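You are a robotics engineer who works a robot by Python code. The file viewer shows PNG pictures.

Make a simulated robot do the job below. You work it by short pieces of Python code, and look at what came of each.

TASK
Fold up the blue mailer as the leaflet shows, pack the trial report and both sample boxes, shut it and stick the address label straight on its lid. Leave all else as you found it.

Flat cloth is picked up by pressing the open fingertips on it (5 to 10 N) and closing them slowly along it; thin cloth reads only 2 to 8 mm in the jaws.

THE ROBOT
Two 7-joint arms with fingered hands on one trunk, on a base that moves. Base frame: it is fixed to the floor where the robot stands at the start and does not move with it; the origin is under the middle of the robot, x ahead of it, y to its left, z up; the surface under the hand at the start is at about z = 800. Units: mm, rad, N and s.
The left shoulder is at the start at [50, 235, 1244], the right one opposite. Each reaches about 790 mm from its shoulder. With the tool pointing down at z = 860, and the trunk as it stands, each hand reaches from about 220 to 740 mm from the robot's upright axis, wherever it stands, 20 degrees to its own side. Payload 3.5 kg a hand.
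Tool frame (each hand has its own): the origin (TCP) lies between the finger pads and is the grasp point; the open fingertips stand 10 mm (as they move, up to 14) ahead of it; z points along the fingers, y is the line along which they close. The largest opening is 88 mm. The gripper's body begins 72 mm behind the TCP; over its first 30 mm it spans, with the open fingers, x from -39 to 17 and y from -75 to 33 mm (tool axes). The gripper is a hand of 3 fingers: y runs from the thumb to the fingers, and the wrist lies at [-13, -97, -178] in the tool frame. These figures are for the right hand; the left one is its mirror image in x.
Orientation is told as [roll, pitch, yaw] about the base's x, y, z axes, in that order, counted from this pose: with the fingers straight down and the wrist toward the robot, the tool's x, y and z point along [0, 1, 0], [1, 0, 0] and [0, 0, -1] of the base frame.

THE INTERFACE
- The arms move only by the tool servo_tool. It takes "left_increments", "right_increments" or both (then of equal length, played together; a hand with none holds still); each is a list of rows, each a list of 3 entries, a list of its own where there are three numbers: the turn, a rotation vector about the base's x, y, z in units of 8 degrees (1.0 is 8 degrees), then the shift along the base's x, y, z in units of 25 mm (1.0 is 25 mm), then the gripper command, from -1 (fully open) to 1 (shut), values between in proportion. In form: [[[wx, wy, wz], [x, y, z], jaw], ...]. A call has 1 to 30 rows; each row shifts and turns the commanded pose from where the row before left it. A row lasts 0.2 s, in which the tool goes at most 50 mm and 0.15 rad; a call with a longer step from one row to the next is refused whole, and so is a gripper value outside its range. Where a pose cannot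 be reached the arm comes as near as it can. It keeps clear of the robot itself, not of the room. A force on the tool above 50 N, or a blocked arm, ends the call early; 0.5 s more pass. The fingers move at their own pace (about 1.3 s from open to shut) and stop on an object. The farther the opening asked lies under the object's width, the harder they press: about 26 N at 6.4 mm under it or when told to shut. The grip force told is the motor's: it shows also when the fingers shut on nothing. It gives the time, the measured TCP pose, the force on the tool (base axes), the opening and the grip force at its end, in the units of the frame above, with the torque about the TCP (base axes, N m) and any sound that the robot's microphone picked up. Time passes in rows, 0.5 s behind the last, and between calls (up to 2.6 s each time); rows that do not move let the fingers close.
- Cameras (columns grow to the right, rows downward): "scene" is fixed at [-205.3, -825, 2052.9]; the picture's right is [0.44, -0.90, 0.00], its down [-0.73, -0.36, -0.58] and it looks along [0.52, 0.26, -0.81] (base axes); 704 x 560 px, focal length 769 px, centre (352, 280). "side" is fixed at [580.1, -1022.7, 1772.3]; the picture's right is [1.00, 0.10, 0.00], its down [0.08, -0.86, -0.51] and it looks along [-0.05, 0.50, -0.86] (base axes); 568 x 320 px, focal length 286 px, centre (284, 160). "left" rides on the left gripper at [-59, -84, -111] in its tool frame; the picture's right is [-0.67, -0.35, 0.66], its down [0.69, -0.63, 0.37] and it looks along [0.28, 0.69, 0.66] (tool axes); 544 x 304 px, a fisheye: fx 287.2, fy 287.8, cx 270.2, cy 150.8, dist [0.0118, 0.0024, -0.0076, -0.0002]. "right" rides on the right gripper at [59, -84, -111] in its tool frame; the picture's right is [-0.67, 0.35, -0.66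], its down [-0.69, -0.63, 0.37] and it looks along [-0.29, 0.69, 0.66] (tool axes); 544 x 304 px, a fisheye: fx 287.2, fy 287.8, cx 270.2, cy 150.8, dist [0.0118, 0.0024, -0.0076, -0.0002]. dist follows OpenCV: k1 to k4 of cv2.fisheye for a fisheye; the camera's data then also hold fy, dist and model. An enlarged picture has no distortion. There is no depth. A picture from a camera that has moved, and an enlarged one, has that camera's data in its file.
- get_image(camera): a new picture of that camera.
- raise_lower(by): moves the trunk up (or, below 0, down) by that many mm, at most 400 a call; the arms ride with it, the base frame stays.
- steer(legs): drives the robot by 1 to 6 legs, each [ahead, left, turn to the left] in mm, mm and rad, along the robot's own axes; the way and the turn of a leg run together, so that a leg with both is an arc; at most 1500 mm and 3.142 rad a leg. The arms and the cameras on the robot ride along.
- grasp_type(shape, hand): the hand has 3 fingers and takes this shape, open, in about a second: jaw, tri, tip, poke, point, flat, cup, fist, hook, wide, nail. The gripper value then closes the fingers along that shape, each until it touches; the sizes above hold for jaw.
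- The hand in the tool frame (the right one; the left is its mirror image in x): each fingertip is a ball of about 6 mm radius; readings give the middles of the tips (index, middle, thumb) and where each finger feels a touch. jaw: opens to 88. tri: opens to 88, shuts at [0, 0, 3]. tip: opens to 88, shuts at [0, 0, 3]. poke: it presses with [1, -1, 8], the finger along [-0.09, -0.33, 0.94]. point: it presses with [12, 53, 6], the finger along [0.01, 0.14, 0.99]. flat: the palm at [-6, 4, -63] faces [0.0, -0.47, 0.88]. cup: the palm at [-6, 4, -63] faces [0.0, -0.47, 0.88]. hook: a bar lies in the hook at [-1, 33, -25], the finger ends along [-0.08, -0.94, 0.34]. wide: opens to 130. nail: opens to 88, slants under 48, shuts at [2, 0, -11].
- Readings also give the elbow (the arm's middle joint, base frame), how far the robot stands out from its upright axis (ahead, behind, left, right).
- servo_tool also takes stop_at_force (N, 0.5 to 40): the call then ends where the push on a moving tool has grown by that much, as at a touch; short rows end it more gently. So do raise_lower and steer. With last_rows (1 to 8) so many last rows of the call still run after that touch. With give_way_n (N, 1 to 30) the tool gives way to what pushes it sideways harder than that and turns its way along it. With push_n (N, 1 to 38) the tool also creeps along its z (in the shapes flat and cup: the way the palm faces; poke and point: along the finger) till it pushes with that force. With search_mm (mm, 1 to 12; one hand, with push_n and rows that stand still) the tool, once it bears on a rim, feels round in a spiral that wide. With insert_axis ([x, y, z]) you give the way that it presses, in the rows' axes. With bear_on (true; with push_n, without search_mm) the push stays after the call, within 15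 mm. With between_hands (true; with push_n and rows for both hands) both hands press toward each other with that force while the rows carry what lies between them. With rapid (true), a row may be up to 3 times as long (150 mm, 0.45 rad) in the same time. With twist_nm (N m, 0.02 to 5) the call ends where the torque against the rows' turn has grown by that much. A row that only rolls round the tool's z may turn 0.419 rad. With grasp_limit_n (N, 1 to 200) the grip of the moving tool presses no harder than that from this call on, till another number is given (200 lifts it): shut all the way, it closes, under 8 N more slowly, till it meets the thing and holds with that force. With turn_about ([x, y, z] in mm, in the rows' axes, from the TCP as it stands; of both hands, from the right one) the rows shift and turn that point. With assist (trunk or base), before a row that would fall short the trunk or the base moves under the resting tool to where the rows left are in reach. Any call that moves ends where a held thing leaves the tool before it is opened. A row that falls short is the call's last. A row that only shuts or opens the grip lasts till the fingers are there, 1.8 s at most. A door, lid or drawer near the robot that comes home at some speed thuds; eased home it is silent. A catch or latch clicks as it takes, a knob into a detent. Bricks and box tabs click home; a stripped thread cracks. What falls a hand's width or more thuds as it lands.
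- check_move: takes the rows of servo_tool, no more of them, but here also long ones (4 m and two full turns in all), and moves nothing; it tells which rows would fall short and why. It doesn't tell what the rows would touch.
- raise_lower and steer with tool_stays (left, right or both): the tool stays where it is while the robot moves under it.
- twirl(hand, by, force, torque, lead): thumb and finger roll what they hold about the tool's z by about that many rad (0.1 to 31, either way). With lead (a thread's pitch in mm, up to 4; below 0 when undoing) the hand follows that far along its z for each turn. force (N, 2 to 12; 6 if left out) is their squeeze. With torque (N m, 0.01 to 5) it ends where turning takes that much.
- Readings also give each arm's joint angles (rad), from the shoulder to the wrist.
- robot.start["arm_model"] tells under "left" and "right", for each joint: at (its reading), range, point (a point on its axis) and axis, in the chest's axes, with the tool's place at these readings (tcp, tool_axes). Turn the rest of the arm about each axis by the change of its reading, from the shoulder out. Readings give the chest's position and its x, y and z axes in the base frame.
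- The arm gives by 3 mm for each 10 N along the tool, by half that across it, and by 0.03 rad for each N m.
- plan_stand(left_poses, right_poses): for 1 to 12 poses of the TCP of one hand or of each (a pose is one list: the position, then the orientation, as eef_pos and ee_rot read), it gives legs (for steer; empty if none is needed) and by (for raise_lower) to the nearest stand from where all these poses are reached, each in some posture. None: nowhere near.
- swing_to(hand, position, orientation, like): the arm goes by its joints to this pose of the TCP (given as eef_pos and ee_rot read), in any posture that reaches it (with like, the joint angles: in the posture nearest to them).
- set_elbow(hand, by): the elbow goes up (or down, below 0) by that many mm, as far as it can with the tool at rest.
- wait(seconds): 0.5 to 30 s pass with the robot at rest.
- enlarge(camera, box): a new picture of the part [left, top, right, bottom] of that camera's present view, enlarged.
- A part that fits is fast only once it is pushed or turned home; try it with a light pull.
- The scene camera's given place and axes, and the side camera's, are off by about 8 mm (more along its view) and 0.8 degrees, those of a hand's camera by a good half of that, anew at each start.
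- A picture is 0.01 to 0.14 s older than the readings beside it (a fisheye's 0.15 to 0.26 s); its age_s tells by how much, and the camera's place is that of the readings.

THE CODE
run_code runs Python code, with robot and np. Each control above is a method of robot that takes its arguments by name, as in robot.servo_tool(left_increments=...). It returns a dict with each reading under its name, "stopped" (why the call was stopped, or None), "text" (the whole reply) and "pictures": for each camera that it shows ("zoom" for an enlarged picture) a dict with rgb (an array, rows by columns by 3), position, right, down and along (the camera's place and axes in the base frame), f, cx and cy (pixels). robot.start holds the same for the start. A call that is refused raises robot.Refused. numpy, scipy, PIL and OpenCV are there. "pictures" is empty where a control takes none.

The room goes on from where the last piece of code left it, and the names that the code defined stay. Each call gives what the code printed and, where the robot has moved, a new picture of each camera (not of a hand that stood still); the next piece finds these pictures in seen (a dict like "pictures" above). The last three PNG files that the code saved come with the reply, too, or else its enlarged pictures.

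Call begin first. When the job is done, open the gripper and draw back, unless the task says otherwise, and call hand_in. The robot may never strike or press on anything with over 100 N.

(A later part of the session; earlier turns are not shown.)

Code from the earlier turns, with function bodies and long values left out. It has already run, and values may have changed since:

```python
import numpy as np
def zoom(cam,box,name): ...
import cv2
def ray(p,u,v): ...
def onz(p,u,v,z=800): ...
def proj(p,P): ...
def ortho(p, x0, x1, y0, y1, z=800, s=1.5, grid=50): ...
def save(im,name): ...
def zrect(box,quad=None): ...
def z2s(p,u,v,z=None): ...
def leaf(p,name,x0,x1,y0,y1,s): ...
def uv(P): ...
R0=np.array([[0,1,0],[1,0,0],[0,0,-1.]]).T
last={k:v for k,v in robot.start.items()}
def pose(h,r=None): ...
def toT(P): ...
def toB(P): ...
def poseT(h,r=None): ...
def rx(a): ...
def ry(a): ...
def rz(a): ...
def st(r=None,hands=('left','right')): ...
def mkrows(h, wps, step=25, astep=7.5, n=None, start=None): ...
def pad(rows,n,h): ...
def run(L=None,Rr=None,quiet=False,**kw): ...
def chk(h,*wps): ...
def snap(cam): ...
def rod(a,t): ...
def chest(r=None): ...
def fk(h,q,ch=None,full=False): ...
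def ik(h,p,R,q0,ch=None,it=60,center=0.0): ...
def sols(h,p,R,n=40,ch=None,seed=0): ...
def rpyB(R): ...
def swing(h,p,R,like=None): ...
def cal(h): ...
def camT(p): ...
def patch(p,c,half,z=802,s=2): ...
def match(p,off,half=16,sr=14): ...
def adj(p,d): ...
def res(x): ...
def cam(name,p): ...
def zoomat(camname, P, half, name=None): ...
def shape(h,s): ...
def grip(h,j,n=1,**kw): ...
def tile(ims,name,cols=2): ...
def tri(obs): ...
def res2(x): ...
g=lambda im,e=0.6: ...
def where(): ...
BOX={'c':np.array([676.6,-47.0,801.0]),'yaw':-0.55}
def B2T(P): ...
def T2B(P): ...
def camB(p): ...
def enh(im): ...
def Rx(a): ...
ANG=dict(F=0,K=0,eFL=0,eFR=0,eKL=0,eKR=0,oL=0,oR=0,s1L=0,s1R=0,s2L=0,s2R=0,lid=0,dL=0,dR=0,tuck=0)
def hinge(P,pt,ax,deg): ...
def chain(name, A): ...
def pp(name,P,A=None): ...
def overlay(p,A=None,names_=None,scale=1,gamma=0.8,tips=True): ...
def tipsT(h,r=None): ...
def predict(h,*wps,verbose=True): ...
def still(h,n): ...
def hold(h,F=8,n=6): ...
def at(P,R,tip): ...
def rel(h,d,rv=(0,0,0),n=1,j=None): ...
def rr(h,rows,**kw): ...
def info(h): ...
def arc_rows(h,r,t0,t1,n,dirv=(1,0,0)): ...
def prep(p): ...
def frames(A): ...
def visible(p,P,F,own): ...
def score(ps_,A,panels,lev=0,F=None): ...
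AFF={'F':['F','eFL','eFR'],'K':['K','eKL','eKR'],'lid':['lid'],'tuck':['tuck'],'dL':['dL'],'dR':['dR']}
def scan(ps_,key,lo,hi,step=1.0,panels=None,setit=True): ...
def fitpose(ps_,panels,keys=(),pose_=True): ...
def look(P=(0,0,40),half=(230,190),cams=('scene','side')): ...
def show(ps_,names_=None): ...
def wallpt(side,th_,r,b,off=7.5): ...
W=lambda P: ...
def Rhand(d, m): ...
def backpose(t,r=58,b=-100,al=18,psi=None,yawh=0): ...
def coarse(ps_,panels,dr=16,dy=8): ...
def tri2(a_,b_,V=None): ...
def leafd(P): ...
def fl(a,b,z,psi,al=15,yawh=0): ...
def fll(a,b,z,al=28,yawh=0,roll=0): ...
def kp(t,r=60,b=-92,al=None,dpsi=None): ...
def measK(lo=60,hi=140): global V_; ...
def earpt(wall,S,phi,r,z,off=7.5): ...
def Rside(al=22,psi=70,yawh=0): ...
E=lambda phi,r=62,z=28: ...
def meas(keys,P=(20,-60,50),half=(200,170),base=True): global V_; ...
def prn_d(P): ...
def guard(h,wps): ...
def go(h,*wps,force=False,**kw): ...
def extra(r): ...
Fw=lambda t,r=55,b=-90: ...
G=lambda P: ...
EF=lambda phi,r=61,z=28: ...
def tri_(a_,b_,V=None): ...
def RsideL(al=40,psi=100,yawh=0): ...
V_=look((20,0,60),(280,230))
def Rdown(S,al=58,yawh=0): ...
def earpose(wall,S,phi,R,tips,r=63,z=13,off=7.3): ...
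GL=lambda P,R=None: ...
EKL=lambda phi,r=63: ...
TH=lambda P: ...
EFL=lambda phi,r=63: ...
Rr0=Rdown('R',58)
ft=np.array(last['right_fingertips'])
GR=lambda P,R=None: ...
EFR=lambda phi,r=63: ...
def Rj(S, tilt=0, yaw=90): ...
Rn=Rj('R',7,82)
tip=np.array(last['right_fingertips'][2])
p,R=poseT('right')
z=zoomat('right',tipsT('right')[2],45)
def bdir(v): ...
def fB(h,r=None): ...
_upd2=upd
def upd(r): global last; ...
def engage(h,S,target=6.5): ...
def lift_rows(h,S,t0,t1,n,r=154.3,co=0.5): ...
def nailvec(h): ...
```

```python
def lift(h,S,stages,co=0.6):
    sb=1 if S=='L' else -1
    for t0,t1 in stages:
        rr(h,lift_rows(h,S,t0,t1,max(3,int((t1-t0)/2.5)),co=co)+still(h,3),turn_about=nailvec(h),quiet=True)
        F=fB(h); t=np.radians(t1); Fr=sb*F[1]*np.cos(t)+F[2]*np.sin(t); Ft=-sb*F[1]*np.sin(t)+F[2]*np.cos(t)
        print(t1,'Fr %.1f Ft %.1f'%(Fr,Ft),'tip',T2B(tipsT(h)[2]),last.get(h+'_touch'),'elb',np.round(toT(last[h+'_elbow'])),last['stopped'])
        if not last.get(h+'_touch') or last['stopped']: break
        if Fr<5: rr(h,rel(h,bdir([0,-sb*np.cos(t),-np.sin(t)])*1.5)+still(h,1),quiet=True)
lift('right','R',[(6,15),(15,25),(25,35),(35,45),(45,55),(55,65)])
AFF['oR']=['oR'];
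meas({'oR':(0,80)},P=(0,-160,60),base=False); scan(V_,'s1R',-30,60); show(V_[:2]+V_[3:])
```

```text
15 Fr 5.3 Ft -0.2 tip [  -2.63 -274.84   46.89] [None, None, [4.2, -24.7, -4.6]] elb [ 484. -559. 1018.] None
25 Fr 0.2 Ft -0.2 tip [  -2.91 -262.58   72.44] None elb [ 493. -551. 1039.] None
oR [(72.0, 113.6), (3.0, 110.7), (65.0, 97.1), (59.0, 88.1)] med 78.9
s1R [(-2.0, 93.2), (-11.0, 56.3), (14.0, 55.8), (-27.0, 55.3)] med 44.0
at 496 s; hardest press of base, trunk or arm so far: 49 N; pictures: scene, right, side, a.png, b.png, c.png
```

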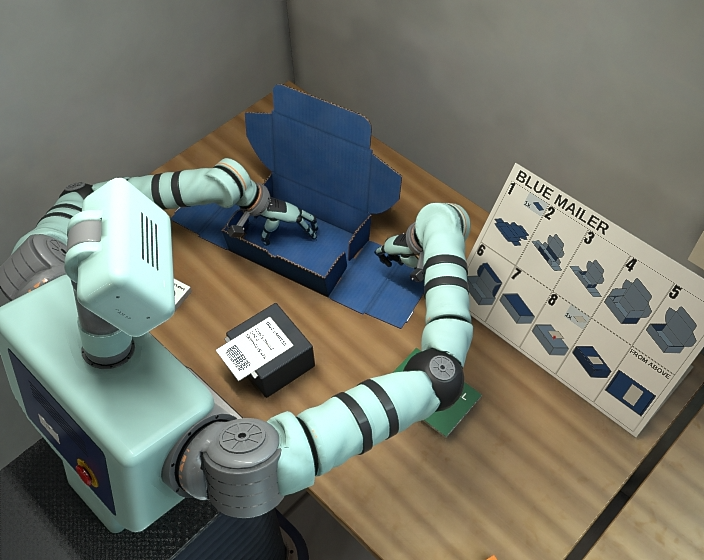

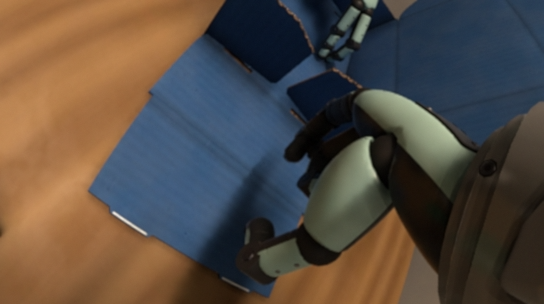

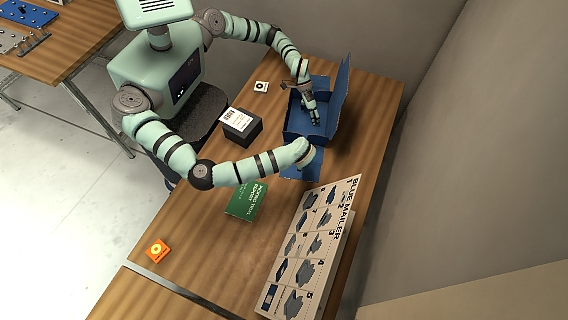

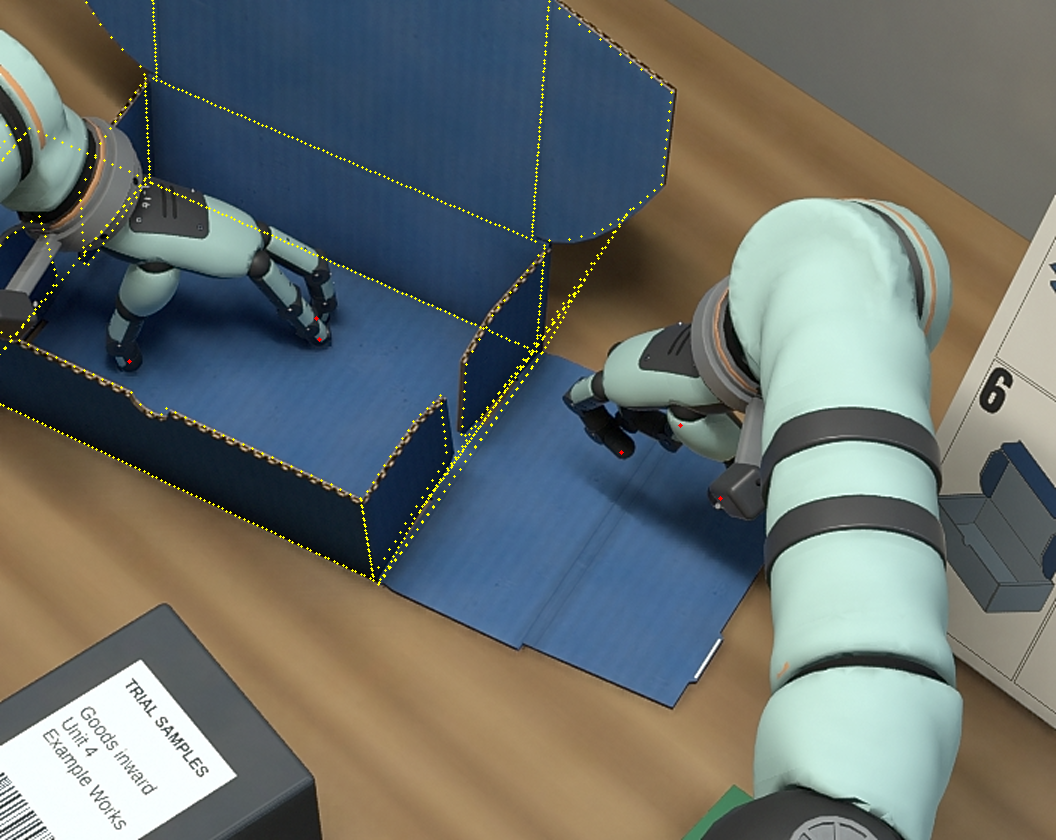

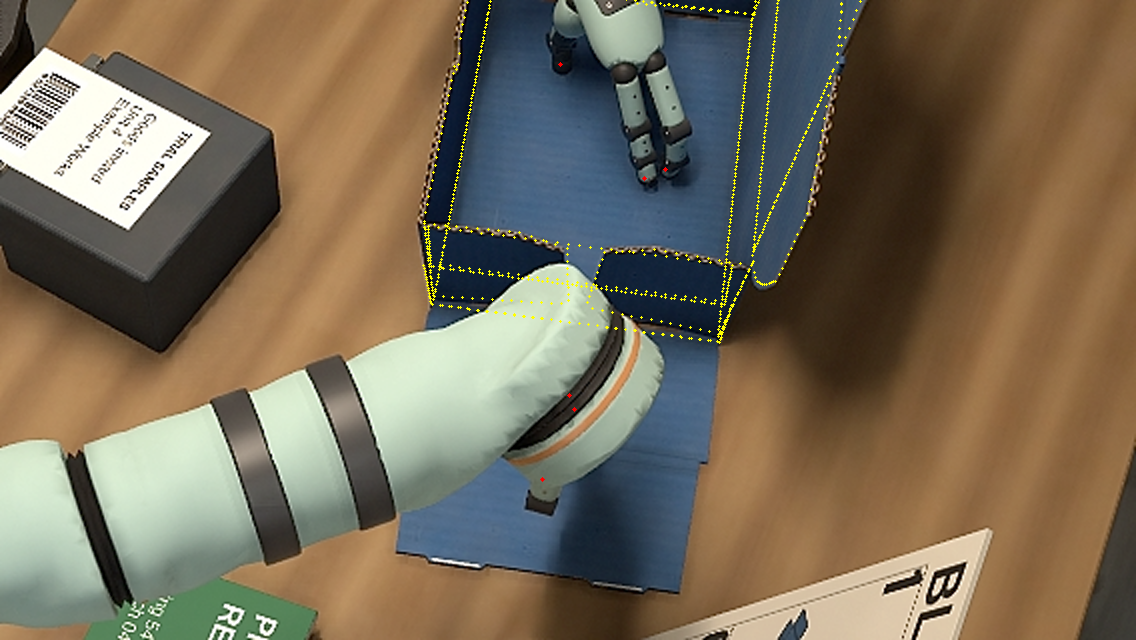

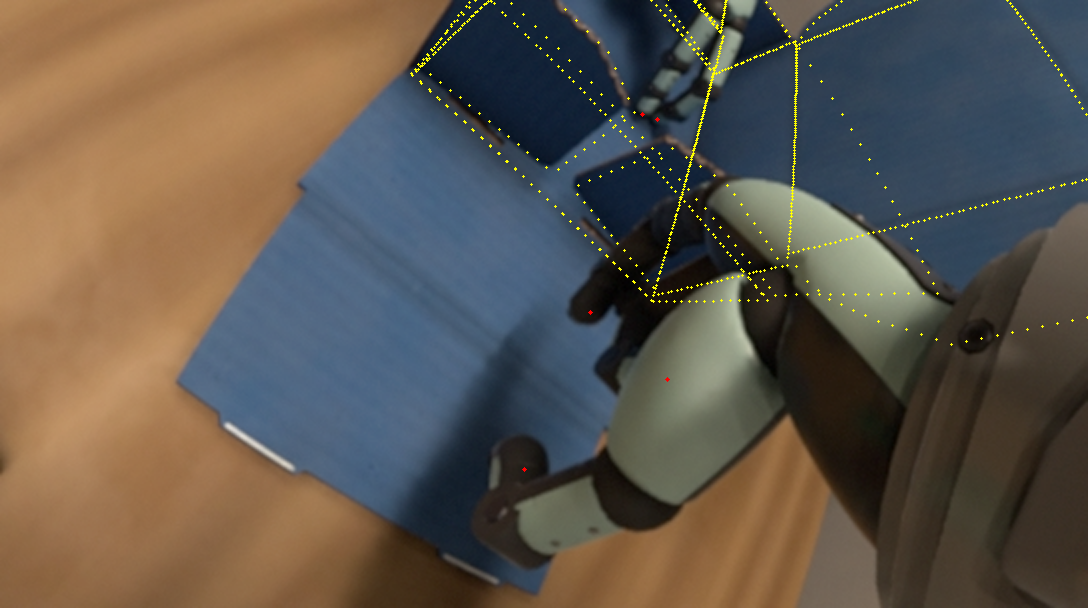

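```python
ANG.update(oR=0,s1R=0); scan(V_,'oR',-1,10,0.5,panels=['oR','s2R']); scan(V_,'s1R',-5,15,1)
Rn=Rj('R',7,90)
tip=np.array(last['right_fingertips'][2])
go('right',(at(B2T([0,-294,60]),Rn,tip),Rn),(at(B2T([0,-294,20]),Rn,tip),Rn),step=15,quiet=True)
p,R=poseT('right')
go('right',(p-[0,0,20],Rn),step=1.5,stop_at_force=2,quiet=True)
rr('right',still('right',4),push_n=3); info('right')
engage('right','R',7)
z=zoomat('right',tipsT('right')[2],25,'a.png')
```

```text
oR [(-1.0, 218.3), (7.5, 136.4), (10.0, 134.2)] med 141.0
s1R [(-2.0, 121.0), (12.0, 62.3)] med 63.6
R p [ 717.  -333.1  798.6] rpy [  0.1  -6.9 103.4] F [0.  0.3 4.3] w 43.7 gf 0.1 elb [ 485. -537.  993.] q [ 1.34  0.54 -0.87  0.77  2.4  -1.68 -0.98]
  > left_touch: [-, [7.1, 52.7, 9.6], [-3.6, -51.1, 5.6]]
  > right_touch: [-, -, [-3.8, -25.1, -4.0]]
   tips [[0.6, -237.4, 12.8], [9.8, -271.3, 38.4], [1.7, -293.7, 6.6]] touch [None, None, [-3.8, -25.1, -4.0]]
  F [-0.06 -3.41  3.09] tip [   1.05 -283.33    6.8 ] [None, None, [-1.2, -25.6, -5.6]]
  F [-1.1  -5.43  2.83] tip [   1.2  -283.32    6.7 ] [None, None, [-0.4, -25.0, -5.4]]
  F [-0.15 -8.97  2.38] tip [   0.89 -283.14    7.1 ] [None, None, [-0.5, -25.3, -5.3]]
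at 507 s; hardest press of base, trunk or arm so far: 49 N; pictures: scene, right, side, a.png
```

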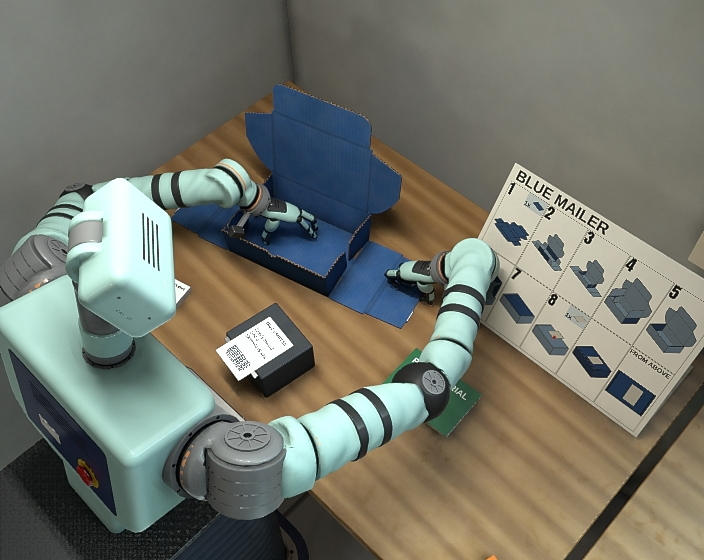

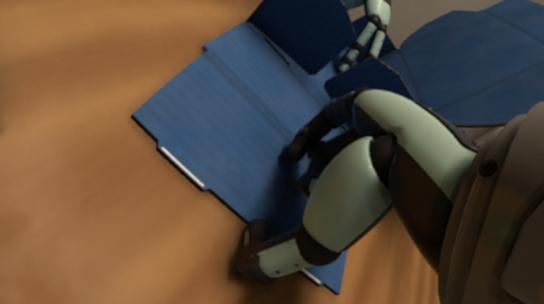

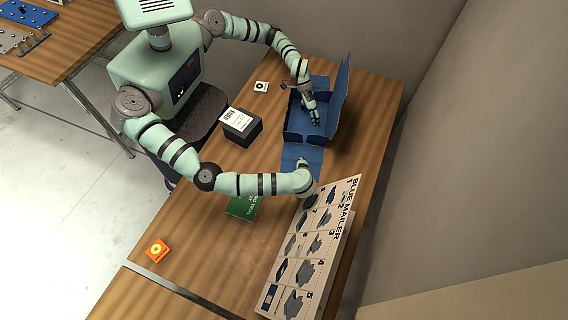

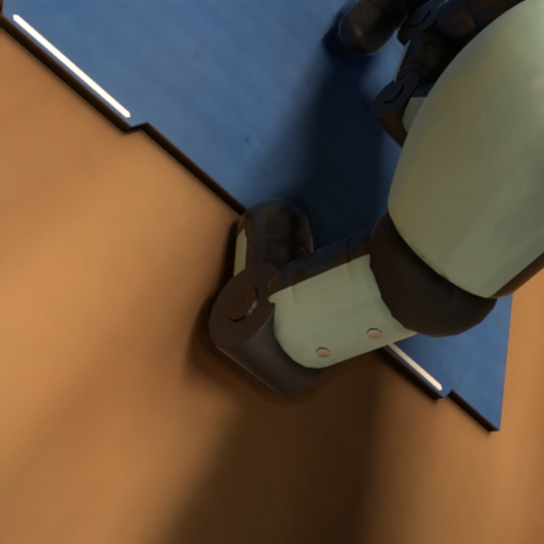

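```python
def lift(h,S,stages,co=1.0,N=9):
    sb=1 if S=='L' else -1
    for t0,t1 in stages:
        tm=np.radians((t0+t1)/2); ax=toB(bdir([0,-sb*np.cos(tm),-np.sin(tm)]))
        rr(h,lift_rows(h,S,t0,t1,max(4,int((t1-t0)/1.5)),co=co)+still(h,2),turn_about=nailvec(h),push_n=N,insert_axis=[float(x) for x in ax],quiet=True)
        F=fB(h); t=np.radians(t1); Fr=sb*F[1]*np.cos(t)+F[2]*np.sin(t); Ft=-sb*F[1]*np.sin(t)+F[2]*np.cos(t)
        P=T2B(tipsT(h)[2]); print(t1,'Fr %.1f Ft %.1f'%(Fr,Ft),'tip',P,'r %.1f'%np.hypot(abs(P[1])-121,P[2]),last.get(h+'_touch'),'elb',np.round(toT(last[h+'_elbow'])),last['stopped'])
        if not last.get(h+'_touch') or last['stopped']: return False
    return True
ok=lift('right','R',[(0,6),(6,13),(13,20),(20,27)])
extra(last)
meas({'oR':(-2,40)},P=(0,-160,60),base=False); scan(V_,'s1R',-30,60); show(V_[:2]+V_[3:])
```

```text
6 Fr 8.0 Ft 0.2 tip [   0.58 -281.38   23.68] r 162.1 [None, None, [-2.3, -24.9, -5.0]] elb [ 486. -537. 1005.] None
13 Fr 5.2 Ft 0.2 tip [   1.09 -277.45   42.95] r 162.2 [None, None, [-3.3, -26.4, -4.3]] elb [ 493. -533. 1022.] None
20 Fr 5.6 Ft -0.3 tip [   0.86 -266.81   59.92] r 157.6 [None, None, [-3.7, -24.1, -4.2]] elb [ 497. -524. 1038.] None
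27 Fr 0.1 Ft 0.3 tip [   1.38 -247.79   74.56] r 147.1 None elb [ 505. -505. 1052.] None
  > left_touch: [-, [6.7, 53.2, 8.3], [-4.1, -51.0, 6.9]]
oR [(2.0, 104.4), (18.0, 74.4), (25.0, 72.5), (30.0, 67.6)] med 71.6
s1R [(-6.0, 113.7), (42.0, 71.0), (38.0, 68.4), (27.0, 64.4)] med 63.8
at 517 s; hardest press of base, trunk or arm so far: 49 N; pictures: scene, right, side, a.png, b.png, c.png
```

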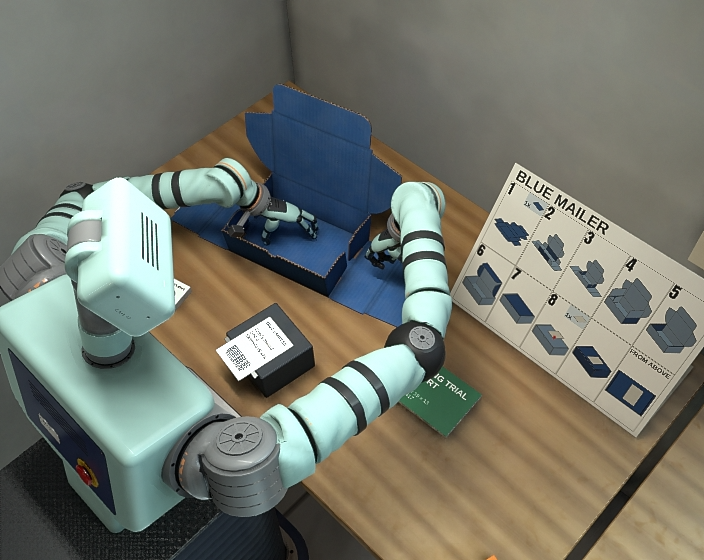

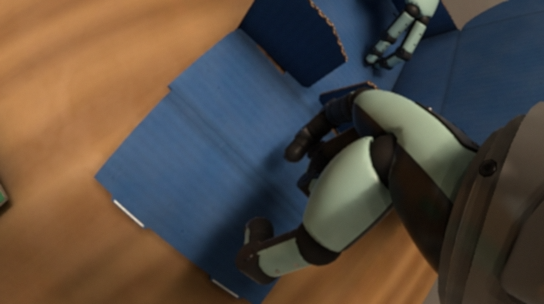

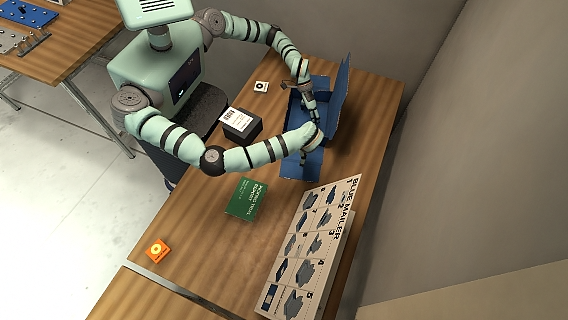

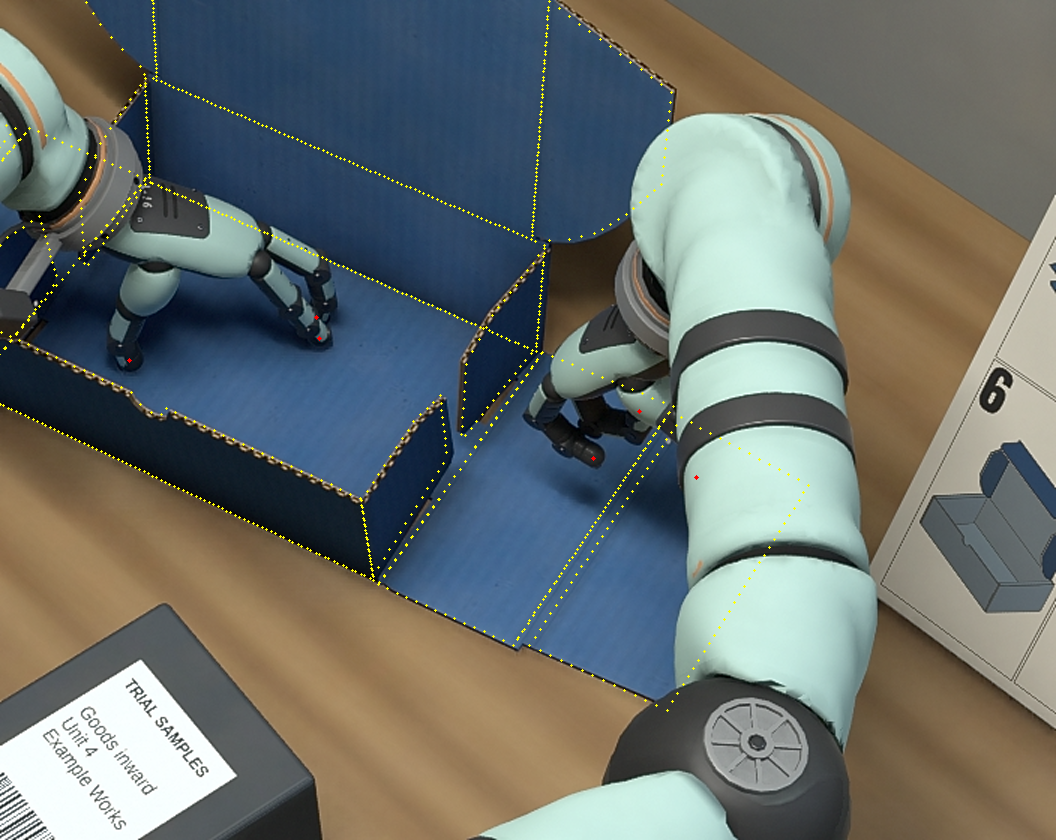

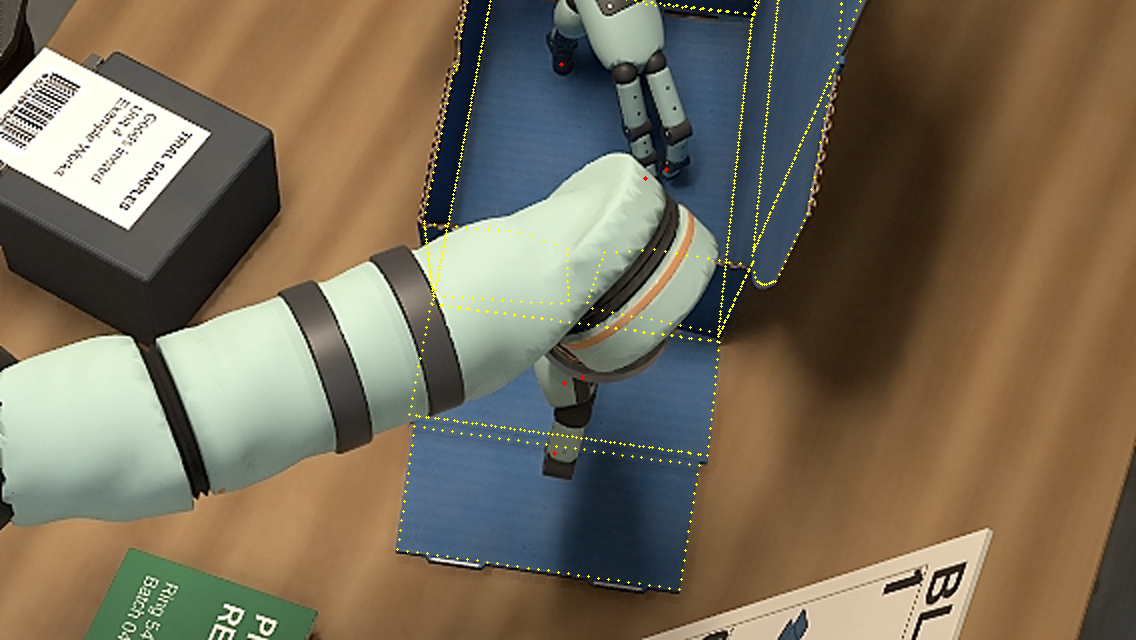

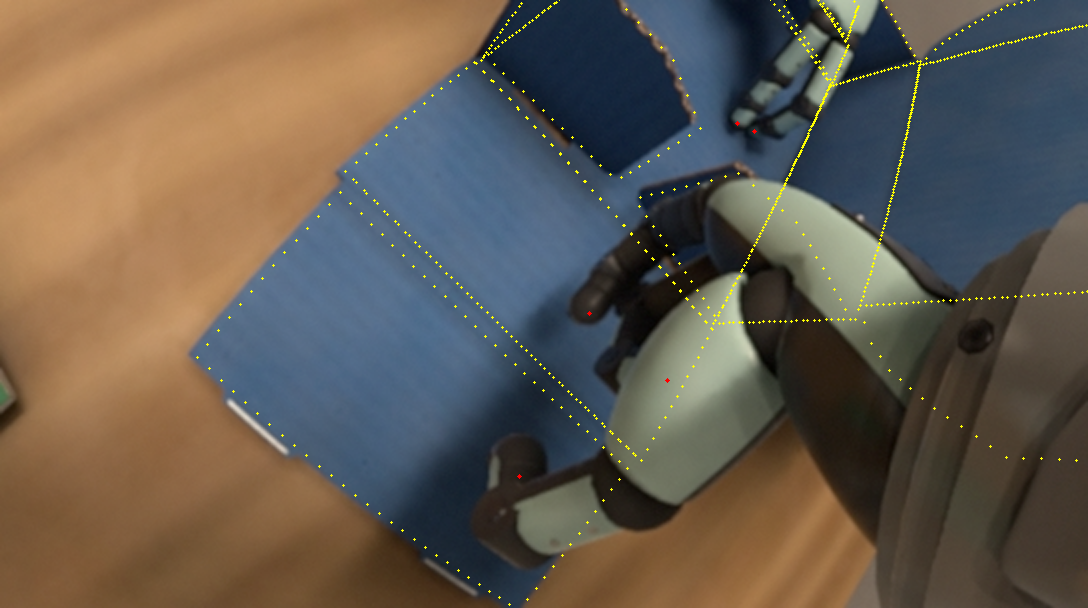

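```python
ANG.update(oR=0,s1R=0)
p,R=poseT('right')
Rf=Rdown('R',26,-22)
go('right',(p+bdir([-20,-50,40]),R),step=20,quiet=True)
go('right',(at(B2T([-25,-295,70]),Rf,ft[1]),Rf),step=20,astep=6)
shape('right','flat'); upd(robot.wait(seconds=0.5)); ft=np.array(last['right_fingertips'])
go('right',(at(B2T([-25,-296,11]),Rf,ft[1]),Rf),step=10); info('right')
print('cam',T2B(Rf@[59,-84,-111]+poseT('right')[0]),Rf@[59,-84,-111]+poseT('right')[0])
p,R=poseT('left')
go('left',(p+[0,0,8],R),step=4,quiet=True); go('left',(p+[0,0,105],R),step=20,quiet=True)
Rg=rz(BOX['yaw'])@R0
go('left',(B2T([-84,-45,118]),Rg,0.1),step=20,astep=6,quiet=True)
go('left',(B2T([-84,-45,48]),Rg),step=15); info('left')
```

```text
R p [ 678.3 -446.4  829.2] rpy [ -0.2 -15.3  81.5] F [-0.   0.7 -0.3] w 44.0 gf 0.0 elb [ 396. -680.  985.] q [ 0.97  0.99 -0.66  1.36  2.39 -1.35 -0.8 ]
  > left_touch: [-, [6.8, 52.9, 10.2], [-4.6, -51.3, 7.2]]
right flat [[8.2, 77.1, -17.1], [-9.1, 82.2, -9.9], [42.5, 43.4, -38.4]] 80.7
  > left_touch: [-, [8.3, 51.8, 8.9], [-3.5, -50.8, 7.3]]
R p [ 676.8 -448.8  772.5] rpy [ -0.2 -15.4  81.5] F [ 0.5 -0.4 -0.1] w 80.7 gf 0.1 elb [ 392. -667.  957.] q [ 0.92  0.92 -0.68  1.25  2.36 -1.32 -0.94]
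  > left_touch: [-, [7.4, 52.9, 9.5], [-3.8, -50.8, 7.4]]
   tips [[-47.0, -296.4, 12.8], [-25.0, -295.4, 11.9], [-83.5, -321.1, 23.7]] touch None
cam [-160.67 -447.27   57.31] [ 602.42 -549.45  857.31]
L p [ 582.5 -139.9  848.4] rpy [-0.1  0.1 13.8] F [0.1 0.8 0.5] w 38.7 gf 0.1 elb [ 463.  136. 1008.] q [ 1.29  0.81 -1.13  2.2   1.5  -2.28  2.57]
   tips [[-57.9, -49.2, 45.9], [-57.2, -35.6, 45.4], [-109.4, -44.7, 44.7]] touch None
at 532 s; hardest press of base, trunk or arm so far: 49 N; pictures: scene, right, left, side
```

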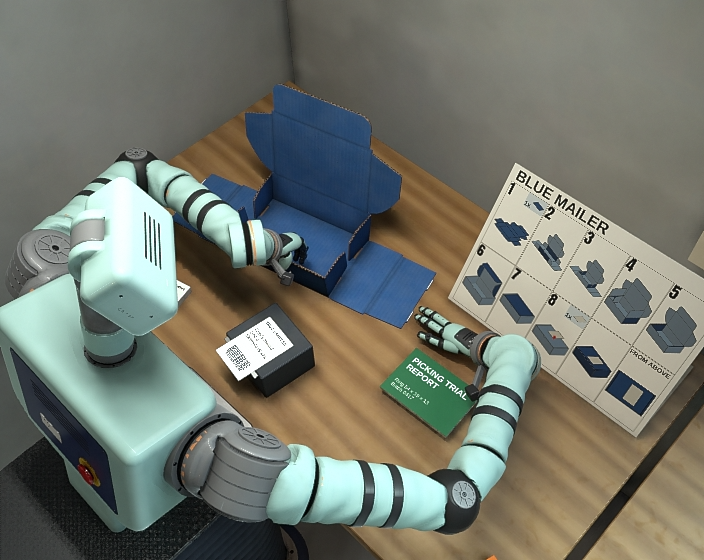

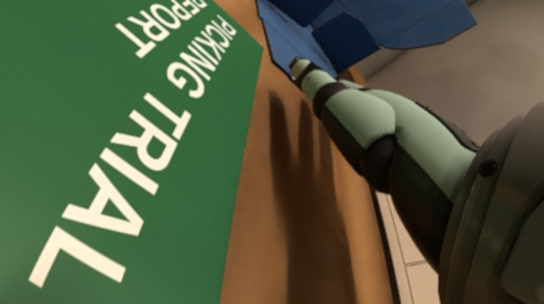

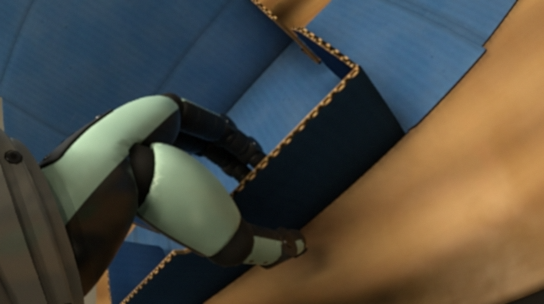

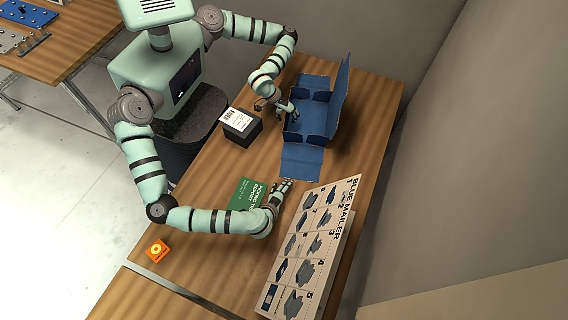

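```python
grip('left',1.0,grasp_limit_n=20); info('left')
p,R=poseT('left'); HOME_L=(p.copy(),R.copy())
go('left',(p+[0,0,40],R),step=6)
V_=look((0,-150,40),(200,170)); save(V_[0]['rgb'],'a.png'); save(cv2.resize(V_[1]['rgb'],None,fx=2,fy=2),'b.png')
```

```text
L p [ 582.5 -139.8  848.4] rpy [-0.   0.1 13.8] F [ 0.7  0.4 -0.9] w 0.0 gf 20.0 elb [ 463.  136. 1008.] q [ 1.29  0.81 -1.13  2.2   1.5  -2.28  2.57]
  > left_touch: [[-5.1, -0.1, 2.7], [9.6, 1.1, 3.7], [0.1, -1.0, 1.9]]
   tips [[-78.5, -49.1, 45.4], [-78.4, -36.0, 44.2], [-89.4, -44.8, 46.0]] touch [[-5.1, -0.1, 2.7], [9.6, 1.1, 3.7], [0.1, -1.0, 1.9]]
L p [ 580.9 -138.5  889.2] rpy [-0.1  0.  13.6] F [ 0.2 -0.1 -0.6] w 0.0 gf 20.2 elb [ 471.  137. 1043.] q [ 1.4   0.85 -1.11  2.22  1.66 -2.32  2.62]
  > left_touch: [[-3.1, 2.8, 1.8], [11.2, 1.0, 3.9], [1.1, -0.9, 1.9]]
at 536 s; hardest press of base, trunk or arm so far: 49 N; pictures: scene, left, side, a.png, b.png
```

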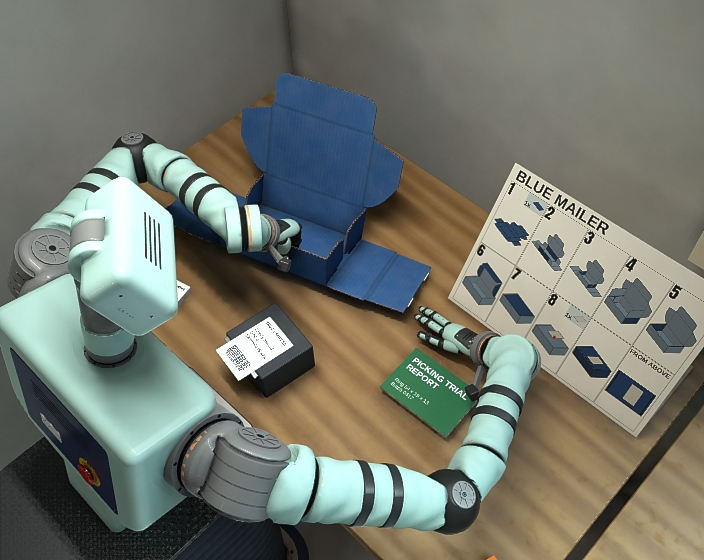

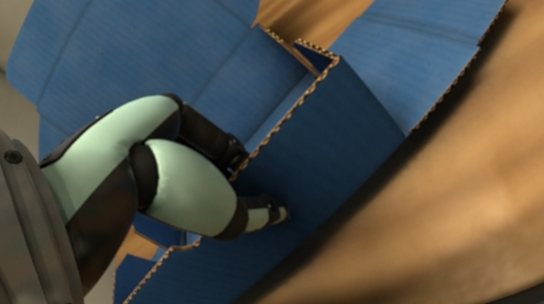

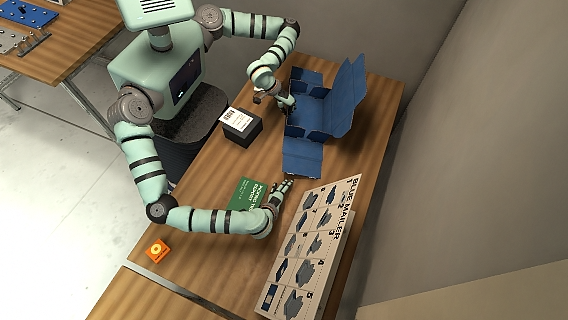

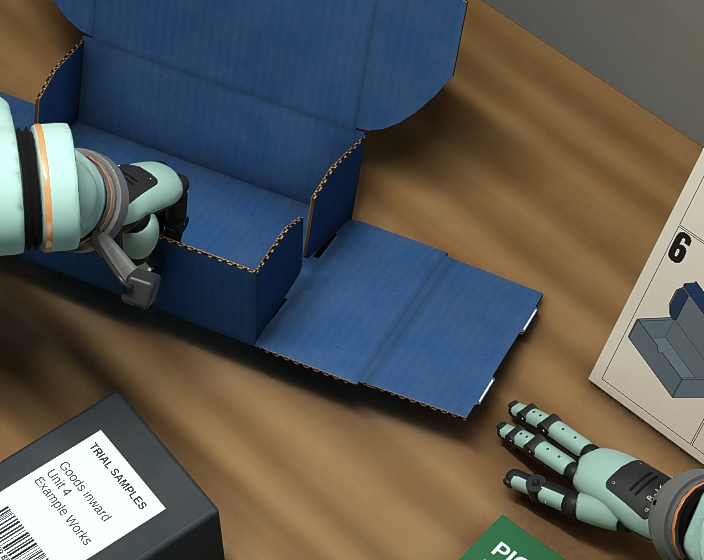

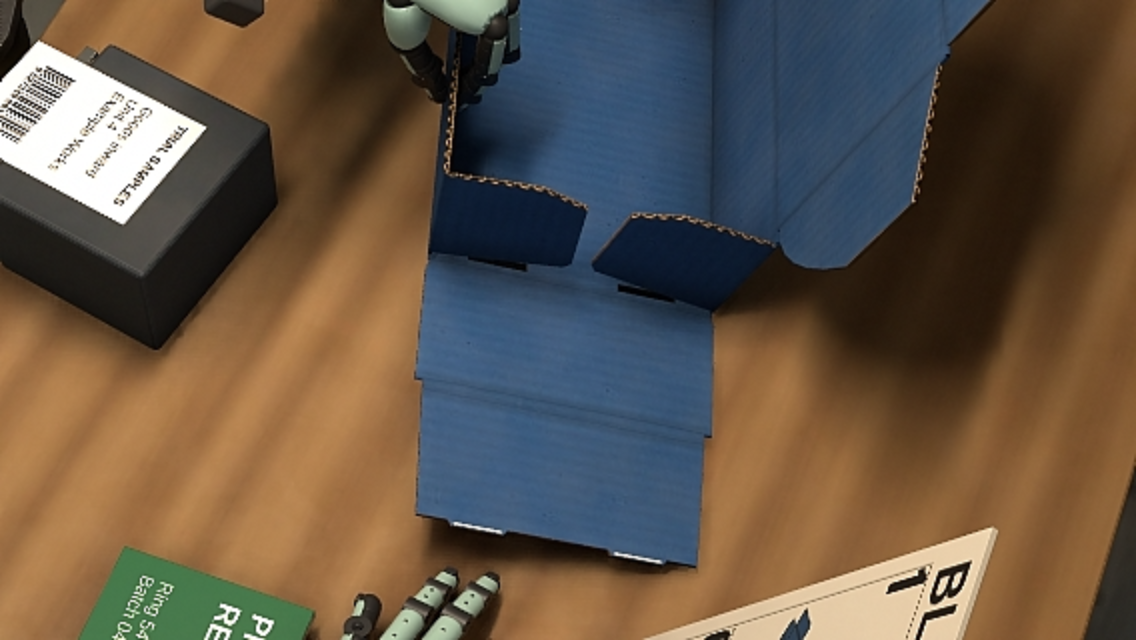

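```python
tri2((467,418),(417,514)); tri2((542,293),(696,566))
go('left',(HOME_L[0]+[0,0,50],HOME_L[1]),step=5,quiet=True)
go('right',(at(B2T([-38,-290,11]),Rf,ft[1]),Rf),(at(B2T([-36,-250,10]),Rf,ft[1]),Rf),step=5); info('right')
go('left',(HOME_L[0]+[0,0,0],HOME_L[1]),step=6); info('right')
grip('left',0.1,quiet=True)
go('left',(HOME_L[0]+[0,0,75],HOME_L[1]),step=15,quiet=True)
V_=look((0,-80,40),(240,190)); show(V_)
```

```text
[ 656.8 -359.3  840.2] [ -63.  -275.3   40.2] [0.1, 0.1]
[ 794.1 -313.6  803.7] [  81.3 -263.3    3.7] [0.6, 0.6]
R p [ 656.2 -406.5  772.5] rpy [  0.  -15.3  81.4] F [-0.  -0.5 -0.6] w 80.7 gf 0.0 elb [ 383. -670.  946.] q [ 0.88  0.92 -0.71  1.44  2.24 -1.18 -0.83]
  > left_touch: [[-3.4, 1.8, 2.5], [9.0, 0.5, 2.0], [1.4, -1.4, 3.7]]
   tips [[-56.8, -250.5, 12.7], [-34.7, -249.5, 11.7], [-93.2, -275.1, 23.8]] touch None
L p [ 583.4 -140.4  850.8] rpy [-0.1  0.1 13.7] F [-0.5  0.3 -0.1] w 0.0 gf 20.0 elb [ 464.  136. 1010.] q [ 1.3   0.81 -1.13  2.19  1.5  -2.28  2.56]
  > left_touch: [[-3.3, 2.8, 3.0], [9.2, 0.3, 3.2], [1.4, -2.0, 2.2]]
   tips [[-56.9, -251.0, 13.0], [-34.9, -250.0, 12.0], [-93.4, -275.6, 24.1]] touch None
at 546 s; hardest press of base, trunk or arm so far: 49 N; pictures: scene, right, left, side, a.png, b.png
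```

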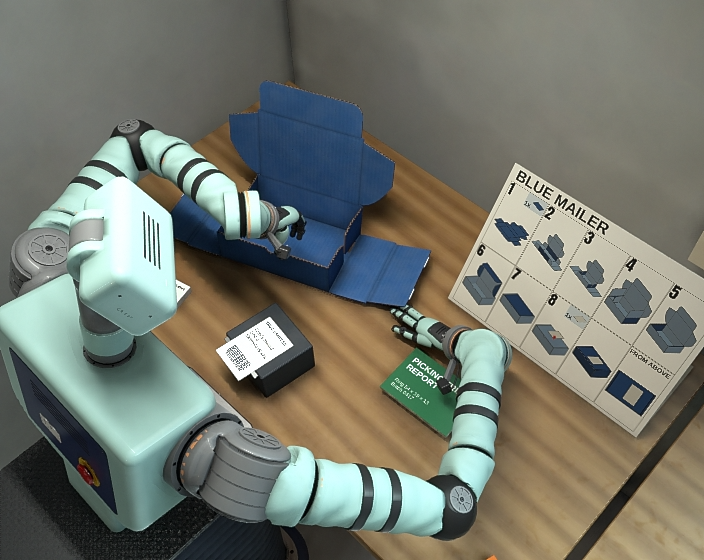

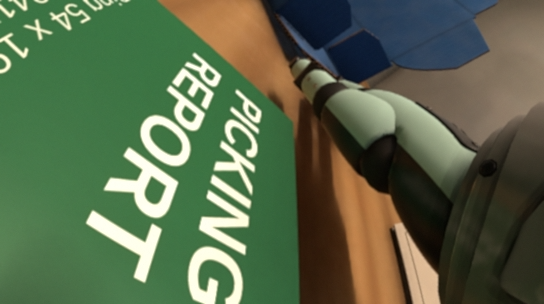

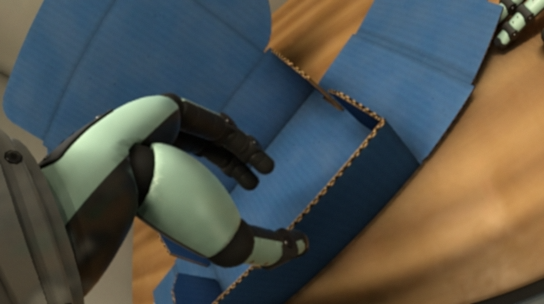

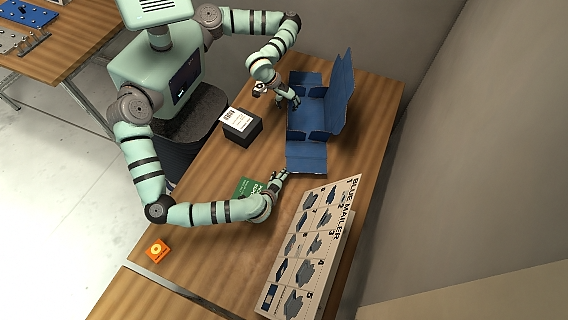

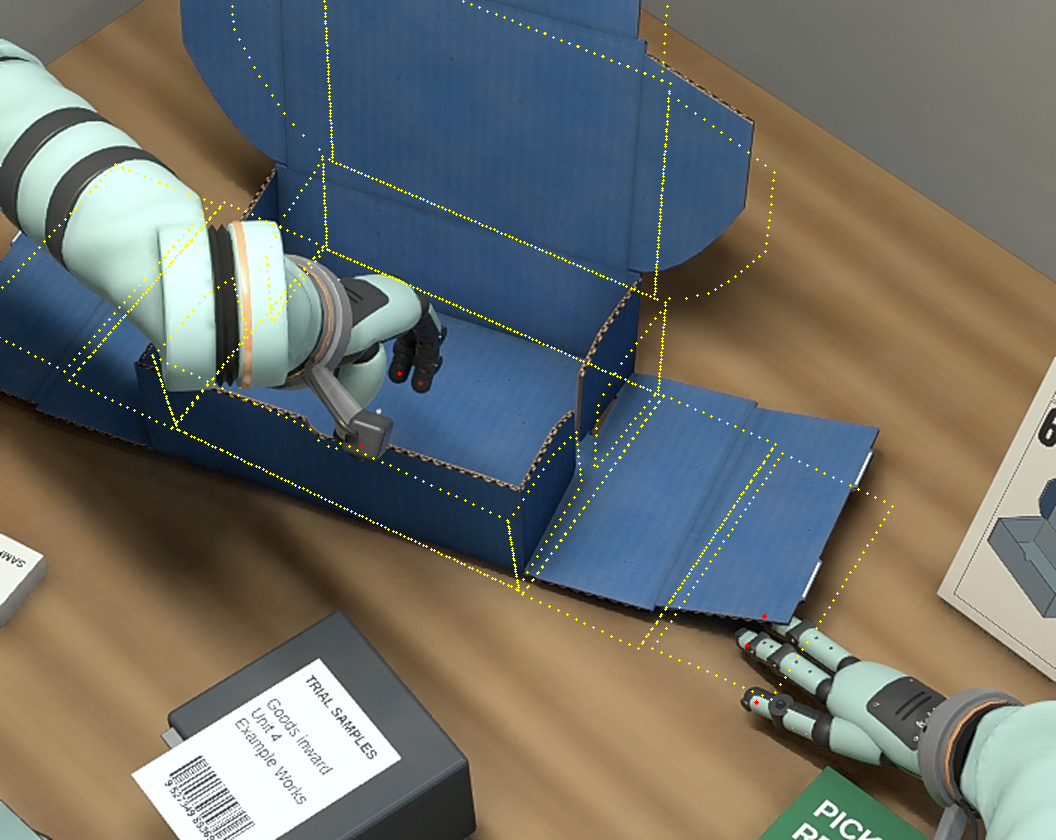

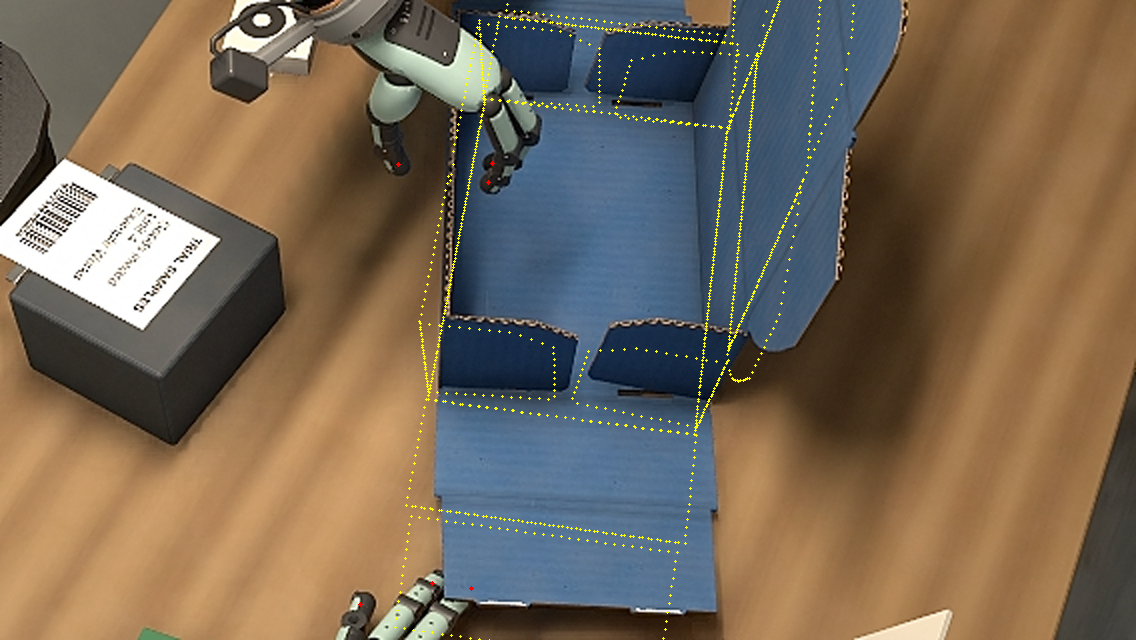

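```python
def t15(a_,b_): return tri2((a_[0]/1.5-.17,a_[1]/1.5-.17),b_)
A1=t15((795,622),(446,598)); A2=t15((879,429),(716,611)); A3=t15((527,574),(440,390)); A4=t15((637,373),(712,398))
d=A4-A3; yw=np.degrees(np.arctan2(d[1],d[0])); BOX['yaw']=yw; BOX['c']=np.r_[((A3+A4)/2+rz(yw)@[0,121,0])[:2],800]; print(BOX)
print(T2B(A1),T2B(A2)); info('right')
```

```text
[ 672.4 -353.4  839.2] [ -46.4 -273.3   39.2] [0.8, 0.8]
[ 810.3 -297.9  828.5] [ 100.7 -251.9   28.5] [0.1, 0.1]
[ 609.8 -210.1  809.3] [ -73.4 -119.2    9.3] [0.4, 0.4]
[ 761.3 -151.6  804.1] [ 87.6 -98.1   4.1] [2.3, 2.3]
{'c': array([641.96, -67.97, 800.  ]), 'yaw': np.float64(21.113500078365256)}
[ -74.42 -277.23   39.2 ] [  74.21 -275.13   28.5 ]
   tips [[-82.3, -253.7, 13.0], [-60.3, -255.5, 12.0], [-121.6, -273.3, 24.1]] touch [None, [-7.5, 70.6, -44.1], None]
at 546 s; hardest press of base, trunk or arm so far: 49 N; pictures: none, as the robot has not moved
```

```python
def takehold(h,b=None,yaw=50,F=18,zhigh=122):
    sb=1 if h=='left' else -1; b=22*sb if b is None else b
    Rh=rz(BOX['yaw']-sb*yaw)@R0
    go(h,(B2T([-3,b,zhigh]),Rh,-1),step=20,astep=6,quiet=True)
    go(h,(B2T([-3,b,34]),Rh),step=15,quiet=True)
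    go(h,(B2T([-3,b,4]),Rh),step=3,stop_at_force=5,quiet=True)
    hold(h,F,8); info(h)
takehold('left')
MAIN=['base','K','lid','dR','dL','tuck','F','oL','s2L']
V_=look((0,-60,60),(260,210)); fitpose(V_,MAIN,keys=['K','F']); info('right'); scan(V_,'oR',-2,30); scan(V_,'s1R',-10,40); show(V_)
```

```text
L p [631.4 -48.2 810.5] rpy [  0.3  -1.7 -28.5] F [-2.7  3.  20.1] w 77.8 gf 0.1 elb [353. 213. 930.] q [ 0.7   0.93 -0.51  2.02  1.22 -1.42  0.82]
  > left_touch: [-, [7.9, 52.8, 10.2], [-1.1, -51.7, 7.0]]
  > right_touch: [-, [-6.4, 70.7, -41.6], -]
   tips [[25.3, -18.8, 10.0], [36.9, -10.0, 8.0], [-35.4, 58.2, 7.9]] touch [None, [7.9, 52.8, 10.2], [-1.1, -51.7, 7.0]]
box [640.73 -65.9  800.  ] 20.64 {'K': np.float64(81.5), 'F': np.float64(91.9)}
   tips [[-80.9, -255.6, 14.3], [-59.8, -256.0, 12.9], [-120.1, -275.6, 25.3]] touch [None, [-6.4, 70.7, -41.6], None]
oR [(9.0, 130.7), (-1.0, 98.3), (29.0, 89.1)] med 97.4
s1R [(4.0, 116.8), (27.0, 60.6), (20.0, 59.5), (35.0, 58.8)] med 59.4
at 555 s; hardest press of base, trunk or arm so far: 49 N; pictures: scene, left, side, a.png, b.png
```

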